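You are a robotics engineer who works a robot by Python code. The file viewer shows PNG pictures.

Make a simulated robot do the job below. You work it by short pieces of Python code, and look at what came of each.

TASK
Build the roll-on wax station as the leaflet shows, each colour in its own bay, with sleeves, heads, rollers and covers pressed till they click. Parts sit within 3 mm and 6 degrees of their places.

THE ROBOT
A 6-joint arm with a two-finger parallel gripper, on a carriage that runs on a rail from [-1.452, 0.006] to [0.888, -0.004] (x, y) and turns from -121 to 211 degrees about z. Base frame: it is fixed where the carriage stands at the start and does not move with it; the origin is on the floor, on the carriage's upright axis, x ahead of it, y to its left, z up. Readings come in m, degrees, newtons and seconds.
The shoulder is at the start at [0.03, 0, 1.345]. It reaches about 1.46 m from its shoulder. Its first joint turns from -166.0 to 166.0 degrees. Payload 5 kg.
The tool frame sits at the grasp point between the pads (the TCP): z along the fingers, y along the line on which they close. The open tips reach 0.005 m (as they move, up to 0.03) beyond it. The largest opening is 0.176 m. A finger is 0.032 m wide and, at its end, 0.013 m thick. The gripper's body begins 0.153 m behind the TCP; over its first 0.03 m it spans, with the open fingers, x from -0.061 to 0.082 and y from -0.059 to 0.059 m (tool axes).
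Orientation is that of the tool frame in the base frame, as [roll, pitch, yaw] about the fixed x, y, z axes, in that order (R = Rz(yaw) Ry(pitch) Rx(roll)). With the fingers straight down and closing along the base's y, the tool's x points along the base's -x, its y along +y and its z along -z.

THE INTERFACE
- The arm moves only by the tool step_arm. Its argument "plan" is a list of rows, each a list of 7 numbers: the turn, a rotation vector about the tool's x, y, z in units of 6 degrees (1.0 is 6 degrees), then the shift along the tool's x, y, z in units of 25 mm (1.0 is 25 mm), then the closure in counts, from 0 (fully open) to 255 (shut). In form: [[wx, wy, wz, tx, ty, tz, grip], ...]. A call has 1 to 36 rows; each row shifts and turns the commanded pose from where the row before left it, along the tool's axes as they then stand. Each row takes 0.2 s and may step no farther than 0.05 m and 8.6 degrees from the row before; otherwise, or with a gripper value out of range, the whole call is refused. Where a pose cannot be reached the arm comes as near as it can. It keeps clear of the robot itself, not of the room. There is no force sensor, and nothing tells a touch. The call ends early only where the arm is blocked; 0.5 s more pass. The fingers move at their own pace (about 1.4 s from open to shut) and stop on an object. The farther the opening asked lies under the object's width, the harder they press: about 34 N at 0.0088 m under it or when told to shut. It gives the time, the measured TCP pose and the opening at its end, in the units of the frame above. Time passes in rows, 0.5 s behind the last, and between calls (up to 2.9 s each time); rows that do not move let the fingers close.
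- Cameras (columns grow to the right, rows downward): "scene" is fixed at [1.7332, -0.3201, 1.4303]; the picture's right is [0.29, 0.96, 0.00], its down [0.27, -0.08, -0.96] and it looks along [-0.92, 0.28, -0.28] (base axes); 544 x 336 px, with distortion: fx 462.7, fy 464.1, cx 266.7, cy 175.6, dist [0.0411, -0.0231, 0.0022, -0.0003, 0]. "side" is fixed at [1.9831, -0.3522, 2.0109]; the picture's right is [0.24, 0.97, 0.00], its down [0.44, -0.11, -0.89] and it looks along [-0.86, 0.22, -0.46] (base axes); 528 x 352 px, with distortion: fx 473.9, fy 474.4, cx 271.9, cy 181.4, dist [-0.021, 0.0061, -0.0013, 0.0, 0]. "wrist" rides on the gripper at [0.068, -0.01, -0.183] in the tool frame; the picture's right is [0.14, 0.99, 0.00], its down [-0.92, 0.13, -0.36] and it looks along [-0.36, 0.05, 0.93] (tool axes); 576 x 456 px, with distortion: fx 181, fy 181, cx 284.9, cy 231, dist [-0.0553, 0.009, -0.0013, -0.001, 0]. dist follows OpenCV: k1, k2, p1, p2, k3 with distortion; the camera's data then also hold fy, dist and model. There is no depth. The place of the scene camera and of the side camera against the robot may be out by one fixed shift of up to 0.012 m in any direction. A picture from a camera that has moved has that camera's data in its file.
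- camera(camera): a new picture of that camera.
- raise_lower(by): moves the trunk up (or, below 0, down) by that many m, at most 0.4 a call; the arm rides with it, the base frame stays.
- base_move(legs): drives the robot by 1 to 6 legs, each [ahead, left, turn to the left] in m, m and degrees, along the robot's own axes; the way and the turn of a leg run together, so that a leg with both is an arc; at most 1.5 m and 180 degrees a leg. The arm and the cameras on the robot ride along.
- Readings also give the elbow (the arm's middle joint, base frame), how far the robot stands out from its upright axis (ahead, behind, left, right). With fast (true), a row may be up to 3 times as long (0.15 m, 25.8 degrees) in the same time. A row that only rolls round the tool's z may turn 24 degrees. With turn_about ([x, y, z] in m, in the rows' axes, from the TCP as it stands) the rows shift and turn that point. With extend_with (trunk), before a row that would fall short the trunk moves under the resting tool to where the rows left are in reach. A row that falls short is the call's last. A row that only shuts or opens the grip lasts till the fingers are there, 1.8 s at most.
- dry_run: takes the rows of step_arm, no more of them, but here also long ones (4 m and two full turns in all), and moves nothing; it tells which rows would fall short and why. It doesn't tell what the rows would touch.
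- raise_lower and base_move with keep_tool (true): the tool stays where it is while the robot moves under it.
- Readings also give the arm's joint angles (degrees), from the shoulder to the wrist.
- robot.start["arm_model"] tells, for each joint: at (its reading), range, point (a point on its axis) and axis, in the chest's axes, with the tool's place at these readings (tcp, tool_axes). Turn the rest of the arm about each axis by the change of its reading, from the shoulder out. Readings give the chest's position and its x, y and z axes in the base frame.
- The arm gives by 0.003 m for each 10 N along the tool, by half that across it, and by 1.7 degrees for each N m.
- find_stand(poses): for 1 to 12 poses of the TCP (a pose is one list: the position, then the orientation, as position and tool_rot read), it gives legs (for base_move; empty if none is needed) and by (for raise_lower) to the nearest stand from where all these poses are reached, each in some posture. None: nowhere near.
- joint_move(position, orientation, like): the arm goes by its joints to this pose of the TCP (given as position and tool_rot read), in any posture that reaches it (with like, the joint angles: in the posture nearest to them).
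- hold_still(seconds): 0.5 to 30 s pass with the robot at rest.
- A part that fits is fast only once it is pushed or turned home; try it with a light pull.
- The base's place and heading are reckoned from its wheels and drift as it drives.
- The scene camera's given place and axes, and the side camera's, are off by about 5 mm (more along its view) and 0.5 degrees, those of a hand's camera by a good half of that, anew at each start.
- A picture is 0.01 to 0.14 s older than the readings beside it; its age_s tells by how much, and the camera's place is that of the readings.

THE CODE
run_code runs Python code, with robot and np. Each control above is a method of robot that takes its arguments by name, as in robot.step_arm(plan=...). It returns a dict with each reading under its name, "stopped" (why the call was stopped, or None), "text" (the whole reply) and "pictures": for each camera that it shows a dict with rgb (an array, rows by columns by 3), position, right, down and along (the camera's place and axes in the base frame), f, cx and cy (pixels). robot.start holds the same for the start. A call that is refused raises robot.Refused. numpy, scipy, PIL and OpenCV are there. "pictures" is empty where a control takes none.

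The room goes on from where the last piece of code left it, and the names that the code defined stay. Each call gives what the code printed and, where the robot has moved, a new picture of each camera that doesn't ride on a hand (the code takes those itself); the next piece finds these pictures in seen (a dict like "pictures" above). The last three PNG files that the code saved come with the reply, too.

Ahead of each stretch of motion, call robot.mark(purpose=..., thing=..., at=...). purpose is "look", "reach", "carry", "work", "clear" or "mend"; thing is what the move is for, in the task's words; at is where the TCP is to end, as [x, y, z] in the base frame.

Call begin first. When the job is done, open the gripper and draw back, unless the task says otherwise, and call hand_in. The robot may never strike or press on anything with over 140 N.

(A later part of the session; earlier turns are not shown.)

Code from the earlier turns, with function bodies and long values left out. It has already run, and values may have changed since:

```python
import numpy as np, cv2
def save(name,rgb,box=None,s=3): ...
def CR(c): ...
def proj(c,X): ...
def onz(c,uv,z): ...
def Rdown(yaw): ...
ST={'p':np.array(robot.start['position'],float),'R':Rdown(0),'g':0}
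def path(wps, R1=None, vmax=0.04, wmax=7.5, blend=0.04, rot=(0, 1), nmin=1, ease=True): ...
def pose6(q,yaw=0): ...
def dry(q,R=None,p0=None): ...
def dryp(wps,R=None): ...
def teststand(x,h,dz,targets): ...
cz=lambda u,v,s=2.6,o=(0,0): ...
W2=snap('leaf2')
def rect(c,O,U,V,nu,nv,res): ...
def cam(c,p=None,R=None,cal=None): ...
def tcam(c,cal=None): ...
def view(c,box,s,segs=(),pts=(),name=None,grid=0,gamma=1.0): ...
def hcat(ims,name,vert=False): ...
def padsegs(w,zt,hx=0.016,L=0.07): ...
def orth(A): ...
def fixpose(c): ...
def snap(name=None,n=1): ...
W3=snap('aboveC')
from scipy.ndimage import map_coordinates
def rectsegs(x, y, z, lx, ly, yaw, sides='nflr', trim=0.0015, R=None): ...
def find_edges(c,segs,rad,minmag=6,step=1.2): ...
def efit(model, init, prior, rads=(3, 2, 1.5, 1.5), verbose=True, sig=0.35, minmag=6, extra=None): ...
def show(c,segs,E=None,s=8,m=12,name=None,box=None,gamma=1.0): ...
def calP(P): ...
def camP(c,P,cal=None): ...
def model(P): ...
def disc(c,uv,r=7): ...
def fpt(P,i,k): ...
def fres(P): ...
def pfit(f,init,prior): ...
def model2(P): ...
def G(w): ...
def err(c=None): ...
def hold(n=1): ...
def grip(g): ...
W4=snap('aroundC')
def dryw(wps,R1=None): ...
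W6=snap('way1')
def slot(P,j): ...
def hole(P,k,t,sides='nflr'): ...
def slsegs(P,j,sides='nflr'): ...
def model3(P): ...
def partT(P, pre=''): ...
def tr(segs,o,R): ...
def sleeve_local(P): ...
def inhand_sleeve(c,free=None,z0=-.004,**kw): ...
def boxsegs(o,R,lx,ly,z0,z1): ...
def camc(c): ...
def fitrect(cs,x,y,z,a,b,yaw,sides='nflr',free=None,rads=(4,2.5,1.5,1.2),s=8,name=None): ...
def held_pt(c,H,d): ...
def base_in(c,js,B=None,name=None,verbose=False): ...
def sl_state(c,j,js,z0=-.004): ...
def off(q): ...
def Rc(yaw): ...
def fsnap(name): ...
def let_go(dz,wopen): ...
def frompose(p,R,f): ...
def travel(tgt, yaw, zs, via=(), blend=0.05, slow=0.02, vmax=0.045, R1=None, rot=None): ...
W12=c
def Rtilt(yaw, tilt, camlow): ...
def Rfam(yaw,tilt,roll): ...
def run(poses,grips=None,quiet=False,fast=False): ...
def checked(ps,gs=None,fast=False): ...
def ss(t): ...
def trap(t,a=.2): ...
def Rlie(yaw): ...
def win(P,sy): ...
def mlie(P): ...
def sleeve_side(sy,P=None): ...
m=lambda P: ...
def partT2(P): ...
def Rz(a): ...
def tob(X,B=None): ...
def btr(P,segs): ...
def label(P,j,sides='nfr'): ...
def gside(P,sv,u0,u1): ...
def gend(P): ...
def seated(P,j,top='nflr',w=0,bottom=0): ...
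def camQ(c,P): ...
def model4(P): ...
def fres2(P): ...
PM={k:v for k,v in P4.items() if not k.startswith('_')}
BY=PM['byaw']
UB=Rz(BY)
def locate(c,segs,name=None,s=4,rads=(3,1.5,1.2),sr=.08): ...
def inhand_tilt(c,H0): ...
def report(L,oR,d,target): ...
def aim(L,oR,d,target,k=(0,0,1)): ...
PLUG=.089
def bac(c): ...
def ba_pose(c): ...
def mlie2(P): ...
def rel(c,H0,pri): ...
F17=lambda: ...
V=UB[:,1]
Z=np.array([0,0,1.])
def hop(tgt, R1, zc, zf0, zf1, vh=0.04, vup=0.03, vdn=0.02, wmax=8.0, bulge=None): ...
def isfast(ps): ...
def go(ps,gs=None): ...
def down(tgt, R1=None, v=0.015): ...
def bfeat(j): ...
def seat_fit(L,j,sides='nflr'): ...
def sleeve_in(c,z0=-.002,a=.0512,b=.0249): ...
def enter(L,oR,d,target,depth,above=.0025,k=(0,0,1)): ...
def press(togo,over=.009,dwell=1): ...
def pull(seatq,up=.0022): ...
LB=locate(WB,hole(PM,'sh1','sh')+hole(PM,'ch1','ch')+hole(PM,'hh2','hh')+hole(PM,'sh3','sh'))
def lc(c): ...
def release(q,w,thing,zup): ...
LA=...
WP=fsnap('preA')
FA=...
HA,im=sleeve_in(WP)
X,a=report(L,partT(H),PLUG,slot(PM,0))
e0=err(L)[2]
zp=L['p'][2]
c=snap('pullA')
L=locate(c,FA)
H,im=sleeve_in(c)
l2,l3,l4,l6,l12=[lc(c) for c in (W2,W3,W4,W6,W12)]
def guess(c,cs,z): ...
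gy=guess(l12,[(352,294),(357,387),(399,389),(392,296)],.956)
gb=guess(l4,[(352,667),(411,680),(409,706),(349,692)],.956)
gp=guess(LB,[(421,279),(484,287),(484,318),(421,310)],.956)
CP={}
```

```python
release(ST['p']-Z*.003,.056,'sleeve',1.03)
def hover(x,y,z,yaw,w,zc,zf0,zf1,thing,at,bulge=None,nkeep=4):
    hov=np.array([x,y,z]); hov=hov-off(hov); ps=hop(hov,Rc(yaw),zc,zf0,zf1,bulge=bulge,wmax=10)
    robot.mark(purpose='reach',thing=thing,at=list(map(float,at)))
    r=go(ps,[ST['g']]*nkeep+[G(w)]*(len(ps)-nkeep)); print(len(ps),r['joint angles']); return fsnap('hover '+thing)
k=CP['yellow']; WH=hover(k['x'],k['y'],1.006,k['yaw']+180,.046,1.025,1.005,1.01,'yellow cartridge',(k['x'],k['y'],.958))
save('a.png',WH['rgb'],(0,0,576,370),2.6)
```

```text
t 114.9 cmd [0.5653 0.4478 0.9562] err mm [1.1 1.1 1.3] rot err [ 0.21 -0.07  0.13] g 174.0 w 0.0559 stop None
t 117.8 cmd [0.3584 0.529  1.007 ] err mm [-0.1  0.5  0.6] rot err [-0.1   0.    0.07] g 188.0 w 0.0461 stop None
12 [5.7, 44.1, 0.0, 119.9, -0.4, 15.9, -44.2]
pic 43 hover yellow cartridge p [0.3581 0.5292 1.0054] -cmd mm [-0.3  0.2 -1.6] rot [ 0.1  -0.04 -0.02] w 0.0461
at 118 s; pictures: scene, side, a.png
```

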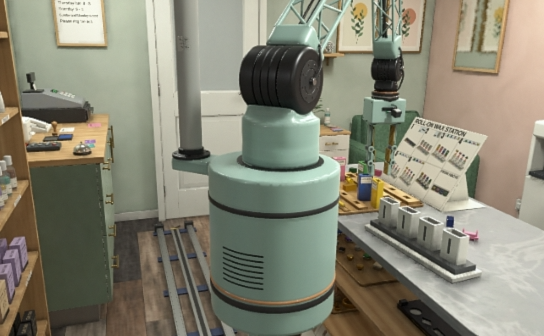

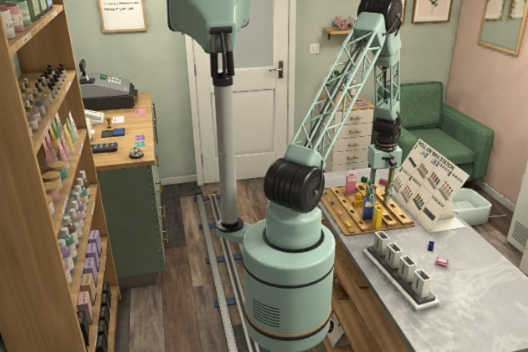

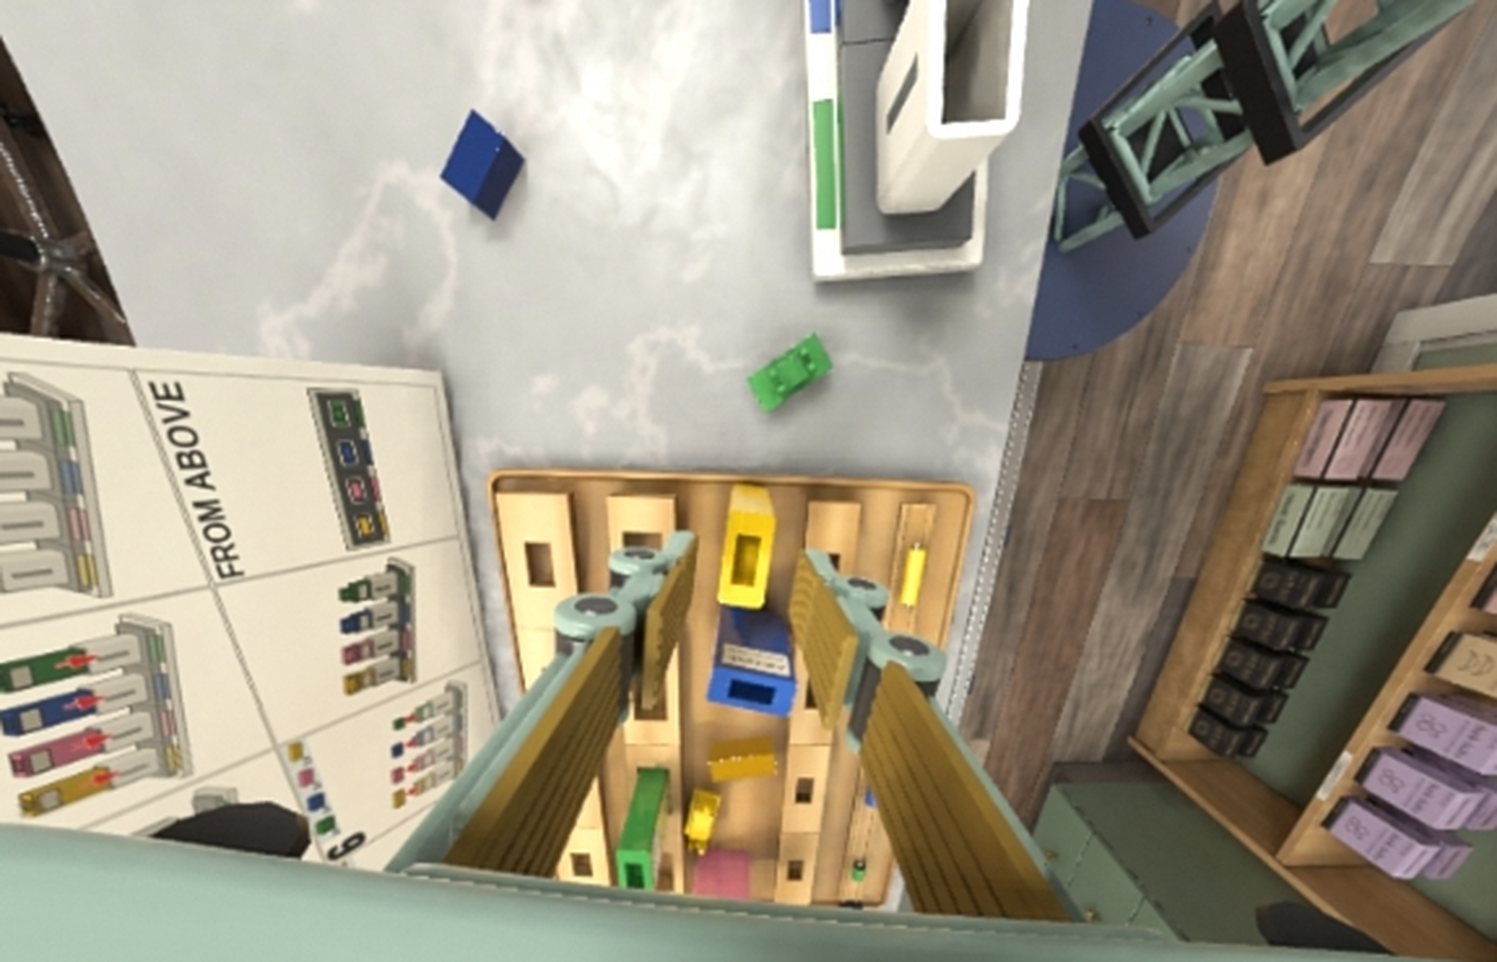

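```python
OCC={}   # name -> (top centre, R, lx, ly, height)
FEAT={}  # name -> segs
for j in range(4):
    OCC[f'sl{j}']=(slot(PM,j)+Z*.075,UB,.060,.036,.075); FEAT[f'sl{j}']=seated(PM,j); FEAT[f'lab{j}']=label(PM,j)
OCC['base']=(slot(PM,0)+UB@[.132,0,0],UB,.352,.070,.016)
FEAT['base']=sum([gside(PM,-1,-.04+.043*i,.003+.043*i) for i in range(8)],[])+sum([gside(PM,1,.034+.088*i,.054+.088*i) for i in range(3)],[])
PM.update(sh2x=.1253,sh2y=.6750,ch2x=.125,ch2y=.600); PM['hh4x']=.3247; PM['hh4y']=.4687
for i in (1,2,3,4):
    for t in ('sh','ch','hh'):
        if (t,i)!=('ch',2): FEAT[f'{t}{i}']=hole(PM,f'{t}{i}',t)
for n,k in CP.items(): OCC['c'+n]=(np.array([k['x'],k['y'],k['z']]),Rz(k['yaw']),.05,.024,.1)
def hitbox(C,X,o,R,lo,hi):
    a=(C-o)@R; d=(X-C)@R; d=np.where(np.abs(d)<1e-9,1e-9,d); t1=(lo-a)/d; t2=(hi-a)/d
    tn=np.minimum(t1,t2).max(1); tf=np.maximum(t1,t2).min(1); return (tn<tf)&(tf>0)&(tn<1)
def visible(c,X,skip=(),held=None,m=.0025,fingers=True):
    cc=cam(c); C=cc['position']; uv=proj(cc,X); dep=((X-C)@cc['along'])/np.linalg.norm(X-C,axis=1)
    ok=(dep>.45)&(uv[:,0]>4)&(uv[:,0]<571)&(uv[:,1]>4)&(uv[:,1]<310+.098*uv[:,0]); w=c['w']/2
    if fingers:
      for sy in(-1,1):
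        for (y0,y1,z0,z1,hx) in [(w,w+.018,-.02,.032,.018),(w,w+.032,-.085,-.003,.020),(min(w,.018),max(w+.03,.06),-.16,-.075,.020)]:
            ok&=~hitbox(C,X,c['p'],c['R'],np.array([-hx,min(sy*y0,sy*y1),z0]),np.array([hx,max(sy*y0,sy*y1),z1]))
    boxes=[v for n,v in OCC.items() if n not in skip]+([(c['p']+c['R']@held[0],c['R']@held[1],*held[2:])] if held else [])
    for o,R,lx,ly,h in boxes: ok&=~hitbox(C,X,o,R,np.array([-lx/2-m,-ly/2-m,-h]),np.array([lx/2+m,ly/2+m,m*.5]))
    return ok
def clip(c,segs,skip=(),held=None,**kw):
    out=[]; t=np.linspace(0,1,17)
    for s in segs:
        A,B=np.array(s[0],float),np.array(s[1],float); ok=visible(c,A+t[:,None]*(B-A),skip,held,**kw); i=0
        while i<17:
            if ok[i]:
                j=i
                while j<16 and ok[j+1]: j+=1
                if j-i>=4: out.append((A+t[i]*(B-A),A+t[j]*(B-A),*s[2:]))
                i=j
            i+=1
    return out
def aloc(c,held=None,name=None,rmax=.33,only=None,s=3):
    segs=[]
    for n,sg in FEAT.items():
        if only and not n.startswith(only): continue
        if np.linalg.norm((np.mean([x[0] for x in sg],0)-c['p'])[:2])>rmax: continue
        segs+=clip(c,sg,(n,)+(('base',) if n.startswith('lab') else ()),held)
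    return locate(c,segs,name,s=s,rads=(3.5,2,1.2))
def cart_local(bottom=True):
    return rectsegs(0,0,0,.0266,.0127,0)+rectsegs(0,0,0,.050,.024,0,'f',trim=.004)+(rectsegs(0,0,-.1,.050,.024,0,'n',trim=.004) if bottom else [])
def cart_in(c,z0,sz=.0004,bottom=True,x0=0,ay=0):
    c.setdefault('_f',np.asarray(c['rgb']).astype(np.float32)); sg=cart_local(bottom)
    m=lambda P:[(tcam(c),tr(sg,*partT(P)))]
    P=efit(m,dict(x=x0,y=0,z=z0,ax=0,ay=ay,az=0),dict(x=.003,y=.002,z=sz,ax=.1,ay=.3,az=.3)); return P,show(*m(P)[0],P['_E'][0],s=8)
def pick_cart(n,WH):
    k=CP[n]; L=aloc(WH,name='a.png'); k2=fitrect([L],k['x'],k['y'],.956,.0265,.0126,k['yaw'],free=dict(z=.0002,yaw=1.5))
    yaw=np.degrees(np.arctan2(-WH['Rc'][1,0],-WH['Rc'][0,0])); yaw+=(k2['yaw']-yaw+90)%180-90
    t=np.array([k2['x'],k2['y'],.958]); print(t,yaw,L['p']); assert np.linalg.norm((t-L['p'])[:2])<.006
    go(down(t-err(L),Rc(yaw),v=.012)); c0=snap('around '+n); L0=aloc(c0); z0=L0['p'][2]-.956
    H0,im0=cart_in(c0,z0); assert abs(H0['y'])<.003
    grip(255); c=snap('held '+n); H,im=cart_in(c,z0); hcat([im0,im],'b.png'); OCC.pop('c'+n); return H,c
HC,c=pick_cart('yellow',WH)
```

```text
n 172 med px 0.15 x=-0.0001(0.0002) y=0.0003(0.0002) z=0.0003(0.0002) a=-0.0502(0.0705) b=-0.0213(0.0675) c=0.0846(0.0426)
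  located: true-cmd mm [-0.46  0.5  -1.36]
n 39 med px 0.12 x=0.3582(0.0003) y=0.5293(0.0002) z=0.9560(0.0002) yaw=-6.2921(1.0162)
[0.3582 0.5293 0.958 ] 173.70789773958896 [0.358  0.5295 1.0057]
t 119.4 cmd [0.3586 0.5288 0.9594] err mm [0.6 0.2 1. ] rot err [-0.11 -0.1  -0.01] g 188.0 w 0.0461 stop None
pic 44 around yellow p [0.3591 0.5303 0.9598] -cmd mm [0.5 1.5 0.4] rot [ 0.15 -0.27  0.  ] w 0.0461
n 102 med px 0.11 x=-0.0012(0.0002) y=-0.0009(0.0002) z=-0.0006(0.0003) a=-0.0133(0.0741) b=0.0204(0.0640) c=0.0428(0.0395)
  located: true-cmd mm [-0.69  0.59 -0.21]
n 67 med px 0.22 x=-0.0001(0.0002) y=0.0005(0.0001) z=0.0034(0.0004) ax=0.0006(0.1000) ay=-0.2456(0.2170) az=-0.0062(0.2888)
t 120.2 cmd [0.3586 0.5288 0.9594] err mm [0.3 0.3 0.8] rot err [-0.11 -0.1  -0.01] g 255 w 0.024 stop None
pic 45 held yellow p [0.359  0.5304 0.9596] -cmd mm [0.3 1.6 0.2] rot [ 0.16 -0.28 -0.  ] w 0.024
n 67 med px 0.17 x=0.0002(0.0002) y=-0.0008(0.0001) z=0.0033(0.0004) ax=-0.0002(0.1000) ay=-0.2249(0.1961) az=0.0166(0.2880)
at 120 s; pictures: scene, side, a.png, b.png
```

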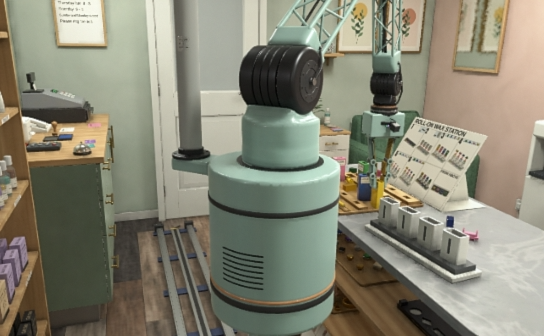

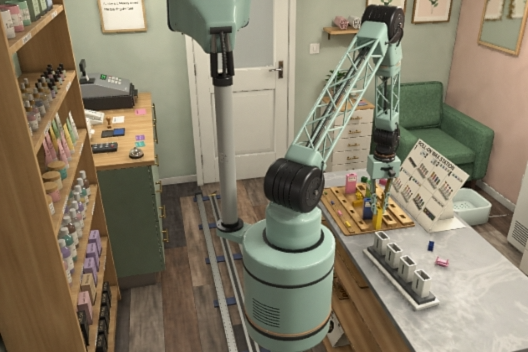

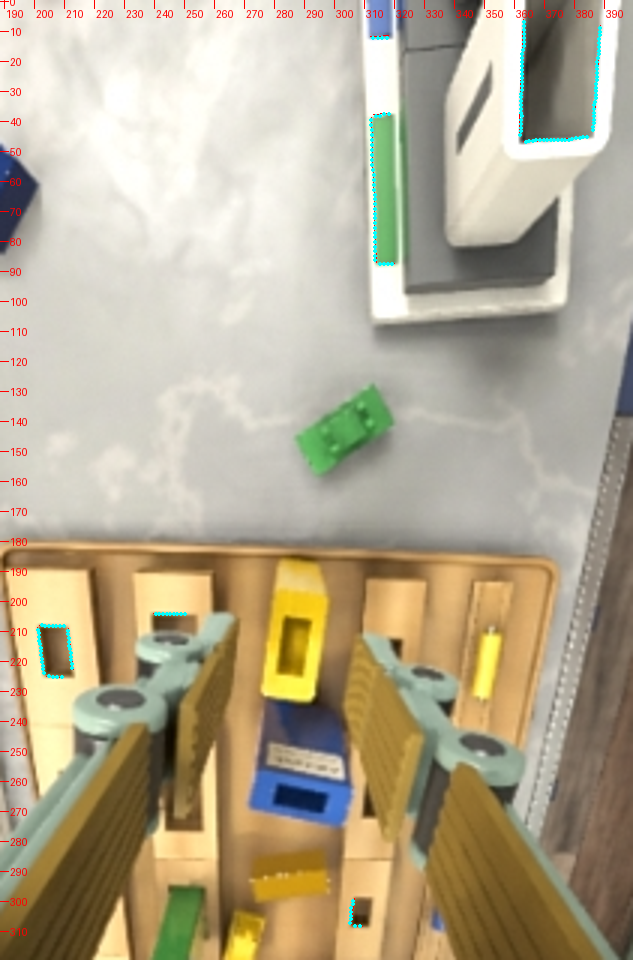

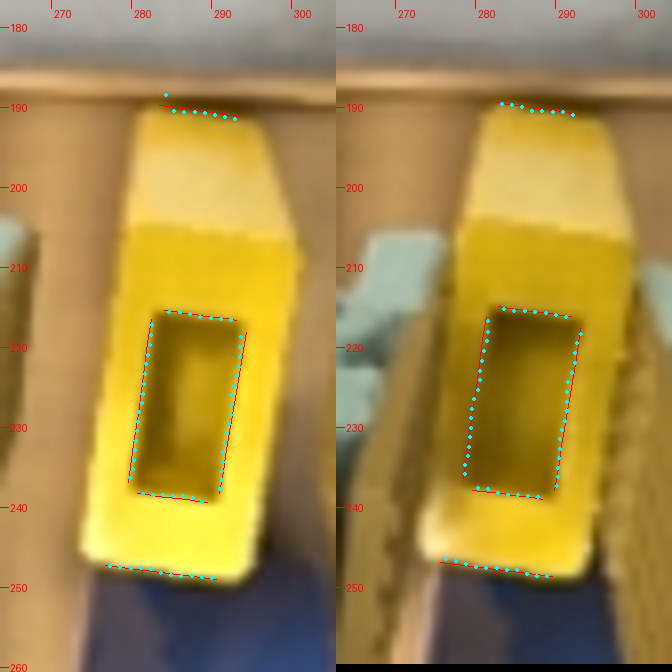

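```python
def cart_local(bottom=True):
    s=rectsegs(0,0,0,.0266,.0127,0)+rectsegs(0,0,0,.050,.024,0,'f',trim=.004)
    if bottom: s+=rectsegs(0,0,-.1,.050,.024,0,'n',trim=.004)+[((-.023,sy*.012,-.097),(-.023,sy*.012,-.05)) for sy in(-1,1)]
    return s
def cart_in(c,z0,sz=.0004,bottom=True,x0=0,ay=0):
    c.setdefault('_f',np.asarray(c['rgb']).astype(np.float32)); sg=cart_local(bottom)
    m=lambda P:[(tcam(c),tr(sg,*partT(P)))]
    P=efit(m,dict(x=x0,y=0,z=z0,ax=0,ay=ay,az=0),dict(x=.003,y=.002,z=sz,ax=.5,ay=.4,az=.3)); return P,show(*m(P)[0],P['_E'][0],s=8)
def carry(H,d,target,yaw,zc,zf0,zf1,thing,at_dz,bulge=None):
    oh,Rh=partT(H); pre=np.array(target)-Rdown(yaw)@(oh+Rh@[0,0,-d]); pre=pre-off(pre)
    ps=hop(pre,Rc(yaw),zc,zf0,zf1,bulge=bulge,wmax=10)
    robot.mark(purpose='carry',thing=thing,at=list(map(float,pre-Z*at_dz)))
    r=go(ps); print(len(ps),r['joint angles']); return fsnap('pre '+thing)
HC0=dict(HC,y=0,ax=0); STOP=lambda j:slot(PM,j)+Z*.075
WP=carry(HC0,.1,STOP(3)+Z*.008,BY+180,1.10,1.0,1.085,'yellow cartridge',.07,bulge=(0,.02))
HC,im=cart_in(WP,HC['z']); im.save('b.png')
heldbox=lambda H,lx,ly,h:(*partT(H),lx,ly,h)
L=aloc(WP,heldbox(HC,.05,.024,.1),'a.png',s=4); report(L,partT(HC),.1,STOP(3))
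```

```text
t 124.8 cmd [0.8275 0.4754 1.0696] err mm [-1.9  1.9  1.4] rot err [-0.1   0.   -0.16] g 255 w 0.024 stop None
21 [51.4, 32.2, 0.0, 143.8, -0.6, 3.9, -102.0]
pic 46 pre yellow cartridge p [0.8263 0.4781 1.0705] -cmd mm [-1.2  2.7  1. ] rot [ 0.16 -0.08 -0.05] w 0.024
n 70 med px 0.22 x=0.0003(0.0002) y=-0.0006(0.0002) z=0.0035(0.0004) ax=-0.0113(0.3201) ay=-0.1505(0.2276) az=0.0088(0.2856)
n 204 med px 0.23 x=0.0005(0.0005) y=-0.0014(0.0003) z=0.0011(0.0006) a=-0.0569(0.0719) b=-0.0079(0.0740) c=-0.0292(0.0545)
  located: true-cmd mm [-0.73  1.33  2.03]
  part - target (u,v,z) mm [0.18 0.41 9.4 ] tilt/yaw deg [ 0.18  0.04 -0.19]
at 125 s; pictures: scene, side, b.png, a.png
```

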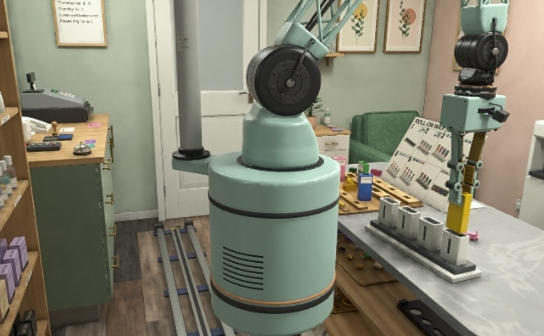

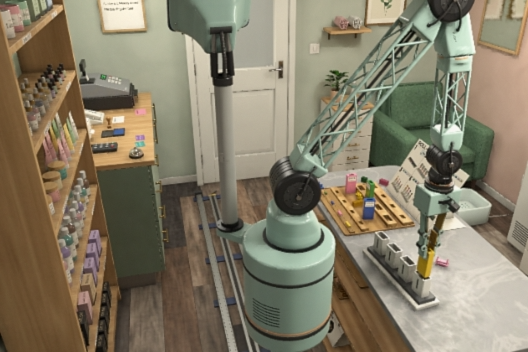

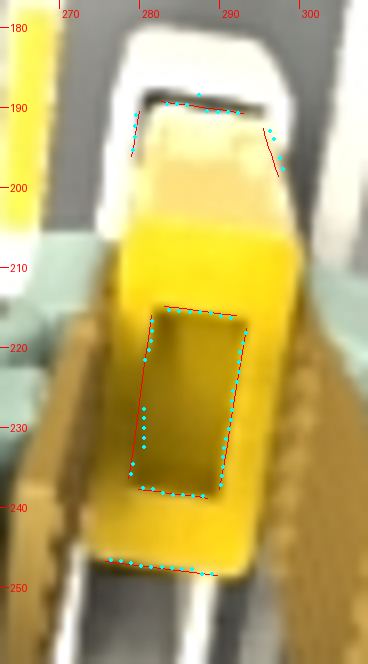

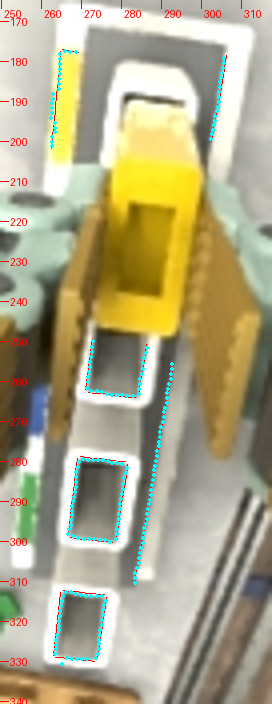

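```python
_fe0=find_edges
def find_edges(c,segs,rad,minmag=6,step=1.2):
    E=_fe0(c,segs,rad,minmag,step)
    if len(E):
        g=c['_f'].min(-1); a=map_coordinates(g,[E[:,3]+1.5*E[:,5],E[:,2]+1.5*E[:,4]],order=1); b=map_coordinates(g,[E[:,3]-1.5*E[:,5],E[:,2]-1.5*E[:,4]],order=1)
        s=.25*(np.clip((a-235)/15,0,1)-np.clip((b-235)/15,0,1)); E[:,2:4]+=s[:,None]*E[:,4:6]
    return E
def cart_local(bottom=True):
    s=rectsegs(0,0,0,.0266,.0127,0,'nf')+rectsegs(0,0,0,.050,.024,0,'f',trim=.004)+rectsegs(0,0,0,.0266,.0127,0,'lr')
    s+=[((-.023,sy*.012,0),(-.016,sy*.012,0)) for sy in(-1,1)]+[((.016,sy*.012,0),(.023,sy*.012,0)) for sy in(-1,1)]
    if bottom: s+=rectsegs(0,0,-.1,.050,.024,0,'n',trim=.004)+[((-.023,sy*.012,-.097),(-.023,sy*.012,-.01)) for sy in(-1,1)]
    return s
HC,im=cart_in(WP,HC['z'])
L=aloc(WP,heldbox(HC,.05,.024,.1)); report(L,partT(HC),.1,STOP(3))
o,R=partT(HC); sg=[(*s[:2],'blue') for s in tr(cart_local(),L['p']+L['R']@o,L['R']@R)]+seated(PM,3)
hcat([view(cam(L),(268,176,308,216),20,sg),view(cam(L),(268,176,308,216),20,gamma=2.5)],'a.png'); im.save('b.png')
```

```text
n 100 med px 0.24 x=0.0003(0.0002) y=-0.0005(0.0001) z=0.0036(0.0004) ax=-0.1687(0.3464) ay=-0.0840(0.2523) az=0.1213(0.2525)
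n 204 med px 0.14 x=0.0004(0.0005) y=-0.0013(0.0003) z=0.0007(0.0006) a=-0.0634(0.0710) b=-0.0063(0.0733) c=-0.0220(0.0515)
  located: true-cmd mm [-0.84  1.43  1.67]
  part - target (u,v,z) mm [0.17 0.18 8.91] tilt/yaw deg [ 0.02 -0.02 -0.29]
at 125 s; pictures: a.png, b.png
```

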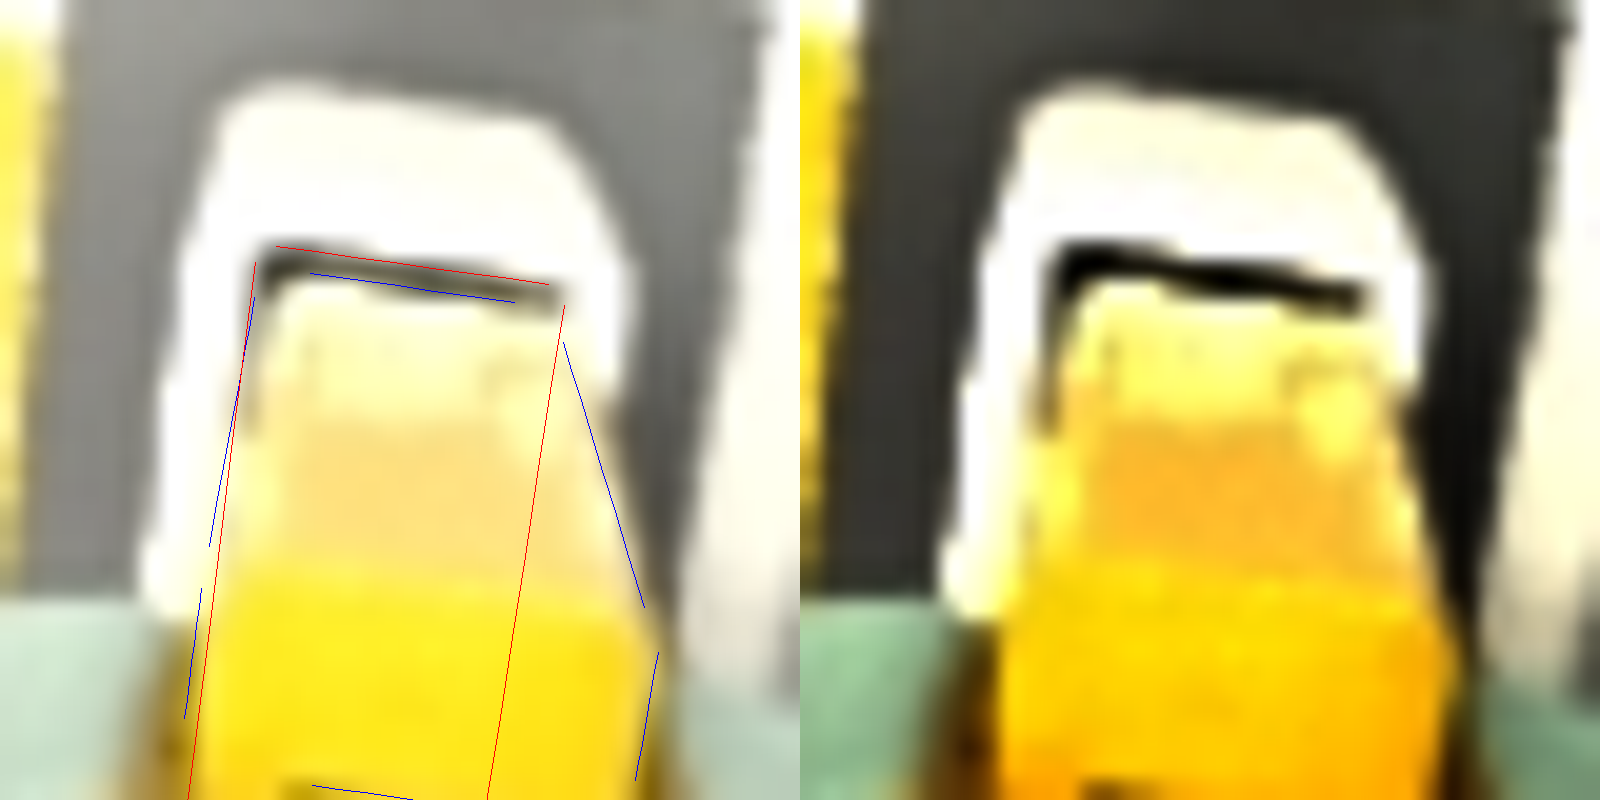

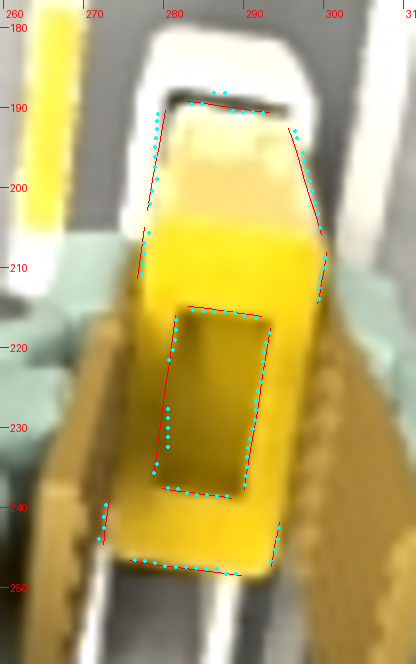

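```python
def cart_in(c,z0,sz=.0004,bottom=True,x0=0,ay=0,sy=.0002):
    c.setdefault('_f',np.asarray(c['rgb']).astype(np.float32)); sg=cart_local(bottom)
    m=lambda P:[(tcam(c),tr(sg,*partT(P)))]
    P=efit(m,dict(x=x0,y=0,z=z0,ax=0,ay=ay,az=0),dict(x=.003,y=sy,z=sz,ax=.1,ay=.3,az=.15),rads=(2,1.2,1)); return P,show(*m(P)[0],P['_E'][0],s=8)
HC.update(y=0,ax=0,az=0); e0=err(L)[2]
enter(L,partT(HC),.1,STOP(3),.006,above=.004)
c=snap('inY'); L=aloc(c,heldbox(HC,.05,.024,.1)); H,im=cart_in(c,HC['z'],.002,False); X,a=report(L,partT(H),.1,STOP(3)); print(err(L)[2]-e0)
view(c,(260,170,320,260),10,name='a.png')
```

```text
part - target (u,v,z) mm [ 0.17 -0.06  4.91] tilt/yaw deg [ 0.19 -0.02 -0.17]
t 126.2 cmd [0.8273 0.4754 1.0547] err mm [-0.2  1.7  1.1] rot err [ 0.32 -0.15  0.26] g 255 w 0.024 stop None
pic 47 inY p [0.828  0.478  1.0557] -cmd mm [0.7 2.6 1.1] rot [ 0.61 -0.15  0.1 ] w 0.024
n 213 med px 0.13 x=-0.0006(0.0005) y=-0.0015(0.0003) z=-0.0002(0.0006) a=-0.0637(0.0711) b=-0.0066(0.0754) c=0.0511(0.0509)
  located: true-cmd mm [0.12 1.06 0.82]
n 67 med px 0.15 x=-0.0005(0.0005) y=-0.0003(0.0001) z=0.0056(0.0011) ax=0.0005(0.1000) ay=-0.0136(0.2944) az=0.0169(0.1437)
  part - target (u,v,z) mm [ 0.42  0.6  -8.78] tilt/yaw deg [ 0.63 -0.21  0.2 ]
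-0.000846923516473419
at 126 s; pictures: scene, side, a.png
```

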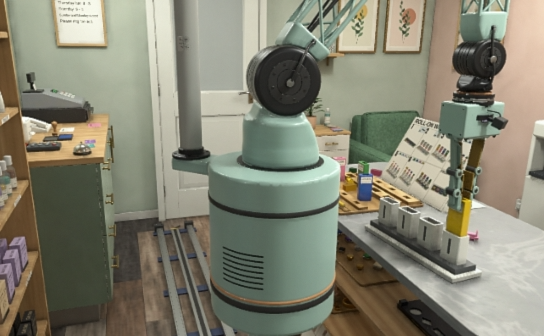

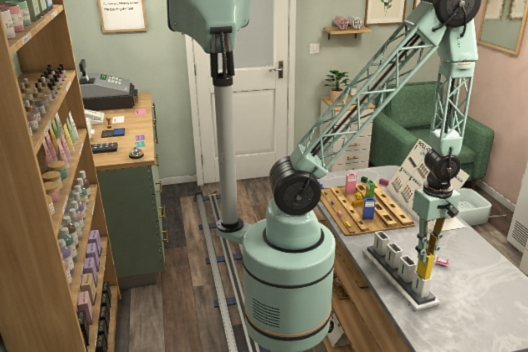

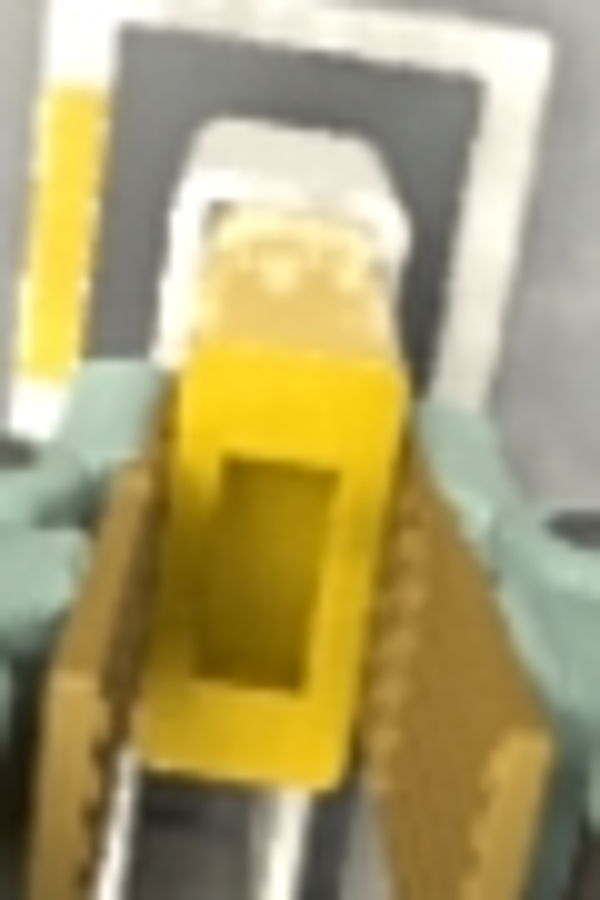

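```python
def slide(dz,dv=0,v=.012):
    q=ST['p'].copy(); n=int(np.ceil(dz/v/.75)); run([(q-Z*dz*float(trap(i/n,.25))+V*dv*min(1,i/2),ST['R'].copy()) for i in range(1,n+1)])
slide(.0561+.002,.0004)
c=snap('seatY'); L=aloc(c,heldbox(HC,.05,.024,.1)); H,im=cart_in(c,HC['z'],.0005,False); X,a=report(L,partT(H),.1,STOP(3)); print(err(L)[2]-e0)
view(c,(250,160,330,290),8,name='a.png')
```

```text
t 127.9 cmd [0.8273 0.4758 0.9966] err mm [-0.9  1.   3.4] rot err [ 0.11 -0.08  0.26] g 255 w 0.024 stop None
pic 48 seatY p [0.8261 0.4788 0.9991] -cmd mm [-1.2  3.   2.6] rot [ 0.22 -0.22  0.14] w 0.024
n 223 med px 0.14 x=0.0011(0.0004) y=-0.0011(0.0002) z=0.0002(0.0005) a=-0.0694(0.0690) b=0.0270(0.0740) c=0.0306(0.0503)
  located: true-cmd mm [-0.17  1.81  2.77]
n 68 med px 0.22 x=0.0001(0.0003) y=-0.0003(0.0001) z=0.0039(0.0005) ax=0.0002(0.1000) ay=0.0250(0.2927) az=0.0075(0.1446)
  part - target (u,v,z) mm [  0.94   1.09 -63.27] tilt/yaw deg [ 0.23 -0.25  0.24]
0.001096733553016871
at 128 s; pictures: scene, side, a.png
```

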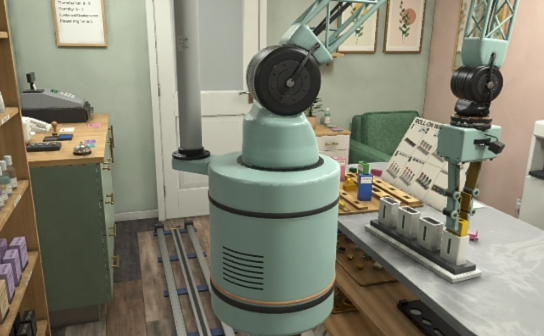

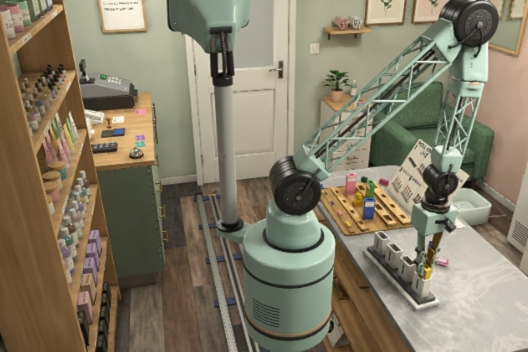

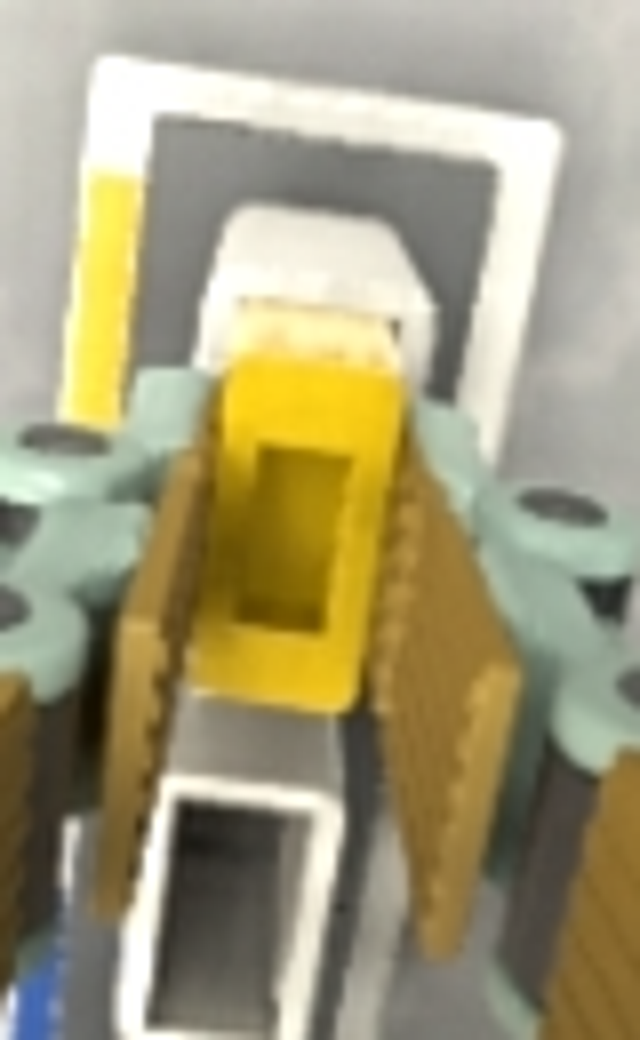

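```python
release(ST['p']+Z*.001,.044,'yellow cartridge',1.06)
c=snap('relY'); L=aloc(c,heldbox(HC,.05,.024,.1))
SEAT={}
SEAT[3]=fitrect([L],*(slot(PM,3)[:2]),.9957,.0266,.0127,BY,free=dict(z=.0005,yaw=1),name='c.png')
H,im=cart_in(c,HC['z'],.003,False,sy=.001); X,a=report(L,partT(H),.1,STOP(3))
def add_cart(j):
    OCC[f'ct{j}']=(slot(PM,j)+Z*.112,UB,.05,.024,.04)
add_cart(3); FEAT.pop('sl3')
k=CP['blue']; WH=hover(k['x'],k['y'],1.006,k['yaw']+180,.046,1.055,1.04,1.02,'blue cartridge',(k['x'],k['y'],.958))
save('a.png',WH['rgb'],(0,0,576,370),2.6)
```

```text
t 128.5 cmd [0.8273 0.4758 0.9976] err mm [-1.8  0.7  0.7] rot err [ 0.21 -0.07  0.26] g 191.0 w 0.0438 stop None
pic 49 relY p [0.8261 0.4773 0.9967] -cmd mm [-1.2  1.5 -0.8] rot [ 0.32 -0.15  0.28] w 0.0438
n 243 med px 0.11 x=0.0002(0.0003) y=0.0007(0.0002) z=0.0008(0.0005) a=-0.0310(0.0655) b=0.0129(0.0731) c=-0.0244(0.0469)
  located: true-cmd mm [-1.03  2.18 -0.01]
n 48 med px 0.22 x=0.8274(0.0003) y=0.4776(0.0001) z=0.9955(0.0005) yaw=6.3933(0.7408)
n 77 med px 0.15 x=0.0005(0.0005) y=0.0007(0.0001) z=0.0034(0.0013) ax=-0.0011(0.1000) ay=-0.0167(0.2957) az=0.0033(0.1431)
  part - target (u,v,z) mm [  0.34   0.84 -64.51] tilt/yaw deg [ 0.37 -0.16  0.32]
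t 133.8 cmd [0.2806 0.5235 1.0075] err mm [-2.  -1.9  0. ] rot err [ 0.06 -0.23  0.26] g 188.0 w 0.046 stop None
24 [0.3, 45.9, 0.0, 113.4, -0.8, 20.7, -124.0]
pic 50 hover blue cartridge p [0.2782 0.5226 1.007 ] -cmd mm [-2.4 -0.9 -0.5] rot [ 0.1  -0.03  0.18] w 0.046
at 134 s; pictures: scene, side, c.png, a.png
```

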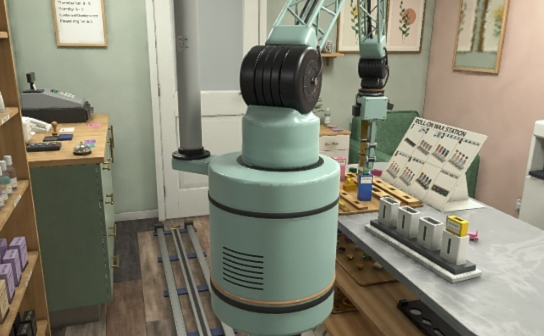

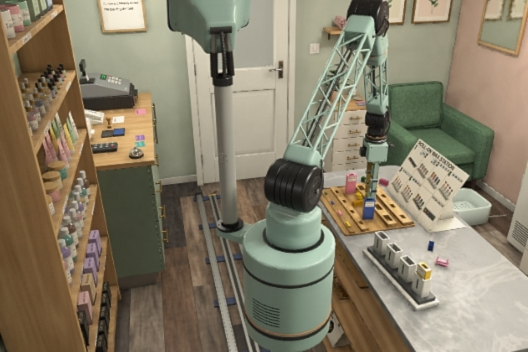

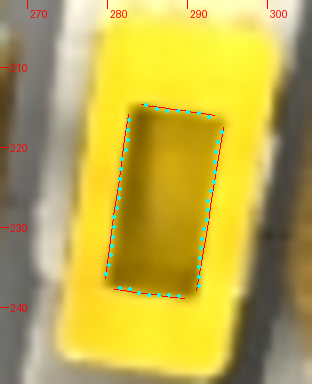

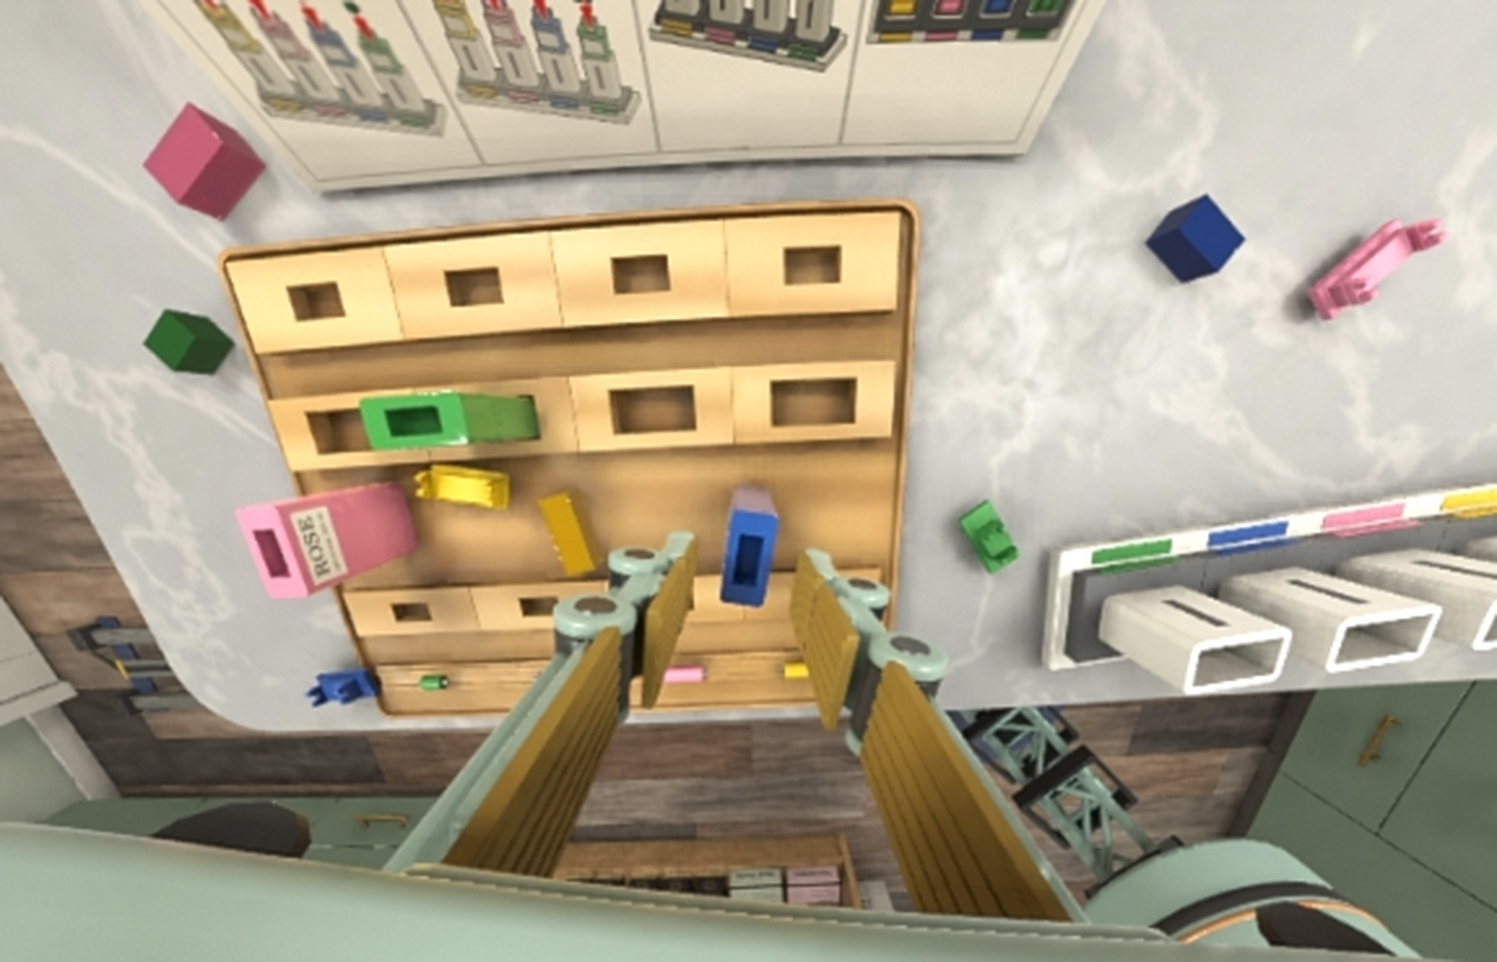

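```python
WHB=WH
def pick_cart(n,WH):
    k=CP[n]; L=aloc(WH); k2=fitrect([L],k['x'],k['y'],.956,.0265,.0126,k['yaw'],free=dict(z=.0002,yaw=1.5))
    yaw=np.degrees(np.arctan2(-WH['Rc'][1,0],-WH['Rc'][0,0])); yaw+=(k2['yaw']-yaw+90)%180-90
    t=np.array([k2['x'],k2['y'],.958]); print(t,yaw,L['p']); assert np.linalg.norm((t-L['p'])[:2])<.006
    go(down(t-err(L),Rc(yaw),v=.012)); c0=snap('around '+n); L0=aloc(c0); z0=L0['p'][2]-.956
    H0,im0=cart_in(c0,z0,sy=.002); assert abs(H0['y'])<.003
    grip(255); c=snap('held '+n); H,im=cart_in(c,z0,x0=H0['x']); hcat([im0,im],'b.png'); OCC.pop('c'+n); assert abs(c['w']-.024)<.002; return H,c
def bring_cart(HC,j,n,zc=1.125):
    WP=carry(HC,.1,STOP(j)+Z*.008,BY+180,zc,1.075,1.105,n+' cartridge',.07,bulge=(0,.02))
    H,im=cart_in(WP,HC['z'],x0=HC['x'],ay=HC['ay']); L=aloc(WP,heldbox(H,.05,.024,.1),'a.png',s=4); report(L,partT(H),.1,STOP(j))
    o,R=partT(H); sg=[(*s[:2],'blue') for s in tr(cart_local(),L['p']+L['R']@o,L['R']@R)]+seated(PM,j)
    hcat([view(cam(L),(268,176,308,256),12,sg),view(cam(L),(268,176,308,256),12)],'c.png'); return H,L
HC,c=pick_cart('blue',WH)
HC,L=bring_cart(HC,1,'blue',1.115)
```

```text
n 525 med px 0.1 x=0.0002(0.0001) y=0.0006(0.0002) z=-0.0001(0.0001) a=0.0735(0.0591) b=-0.0091(0.0326) c=-0.1216(0.0181)
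  located: true-cmd mm [-2.17 -0.21 -0.63]
n 39 med px 0.13 x=0.2799(0.0002) y=0.5232(0.0003) z=0.9560(0.0002) yaw=78.7431(1.0045)
[0.2799 0.5232 0.958 ] -101.25687308273692 [0.2784 0.5232 1.0068]
t 135.5 cmd [0.282  0.5234 0.9586] err mm [-0.7  0.7  2. ] rot err [ 0.04 -0.33  0.26] g 188.0 w 0.046 stop None
pic 51 around blue p [0.2826 0.5259 0.9598] -cmd mm [0.5 2.4 1.2] rot [ 0.13 -0.14  0.04] w 0.046
n 583 med px 0.09 x=-0.0018(0.0001) y=-0.0010(0.0001) z=-0.0007(0.0001) a=0.0557(0.0504) b=0.0986(0.0238) c=0.0191(0.0156)
  located: true-cmd mm [-1.31  1.41  0.52]
n 98 med px 0.2 x=-0.0018(0.0002) y=-0.0005(0.0001) z=0.0034(0.0004) ax=0.0222(0.0940) ay=-0.1071(0.2554) az=-0.0123(0.1418)
t 136.2 cmd [0.282  0.5234 0.9586] err mm [-0.8  0.7  1.9] rot err [ 0.04 -0.33  0.26] g 255 w 0.0237 stop None
pic 52 held blue p [0.2826 0.5258 0.9597] -cmd mm [0.5 2.3 1.1] rot [ 0.13 -0.15  0.04] w 0.0237
n 100 med px 0.23 x=-0.0016(0.0002) y=-0.0001(0.0001) z=0.0034(0.0004) ax=0.0377(0.0949) ay=-0.2369(0.2449) az=-0.0085(0.1424)
t 141.0 cmd [0.654  0.4574 1.0699] err mm [-1.5 -1.3 -0.9] rot err [ 0.14 -0.38  0.04] g 255 w 0.0237 stop None
22 [29.2, 32.2, 0.0, 144.7, -7.2, 2.9, -73.3]
pic 53 pre blue cartridge p [0.6518 0.4581 1.0695] -cmd mm [-2.2  0.7 -0.4] rot [ 0.33 -0.35 -0.09] w 0.0237
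n 90 med px 0.21 x=-0.0017(0.0002) y=0.0000(0.0001) z=0.0036(0.0004) ax=0.0106(0.0964) ay=-0.4104(0.1887) az=0.0166(0.1446)
n 326 med px 0.15 x=-0.0000(0.0002) y=-0.0004(0.0002) z=-0.0004(0.0005) a=-0.0808(0.0649) b=0.0186(0.0720) c=-0.0373(0.0501)
  located: true-cmd mm [-2.2   0.31 -0.77]
  part - target (u,v,z) mm [-1.7  -0.03  6.83] tilt/yaw deg [ 0.32  0.04 -0.24]
at 141 s; pictures: scene, side, b.png, a.png, c.png
```

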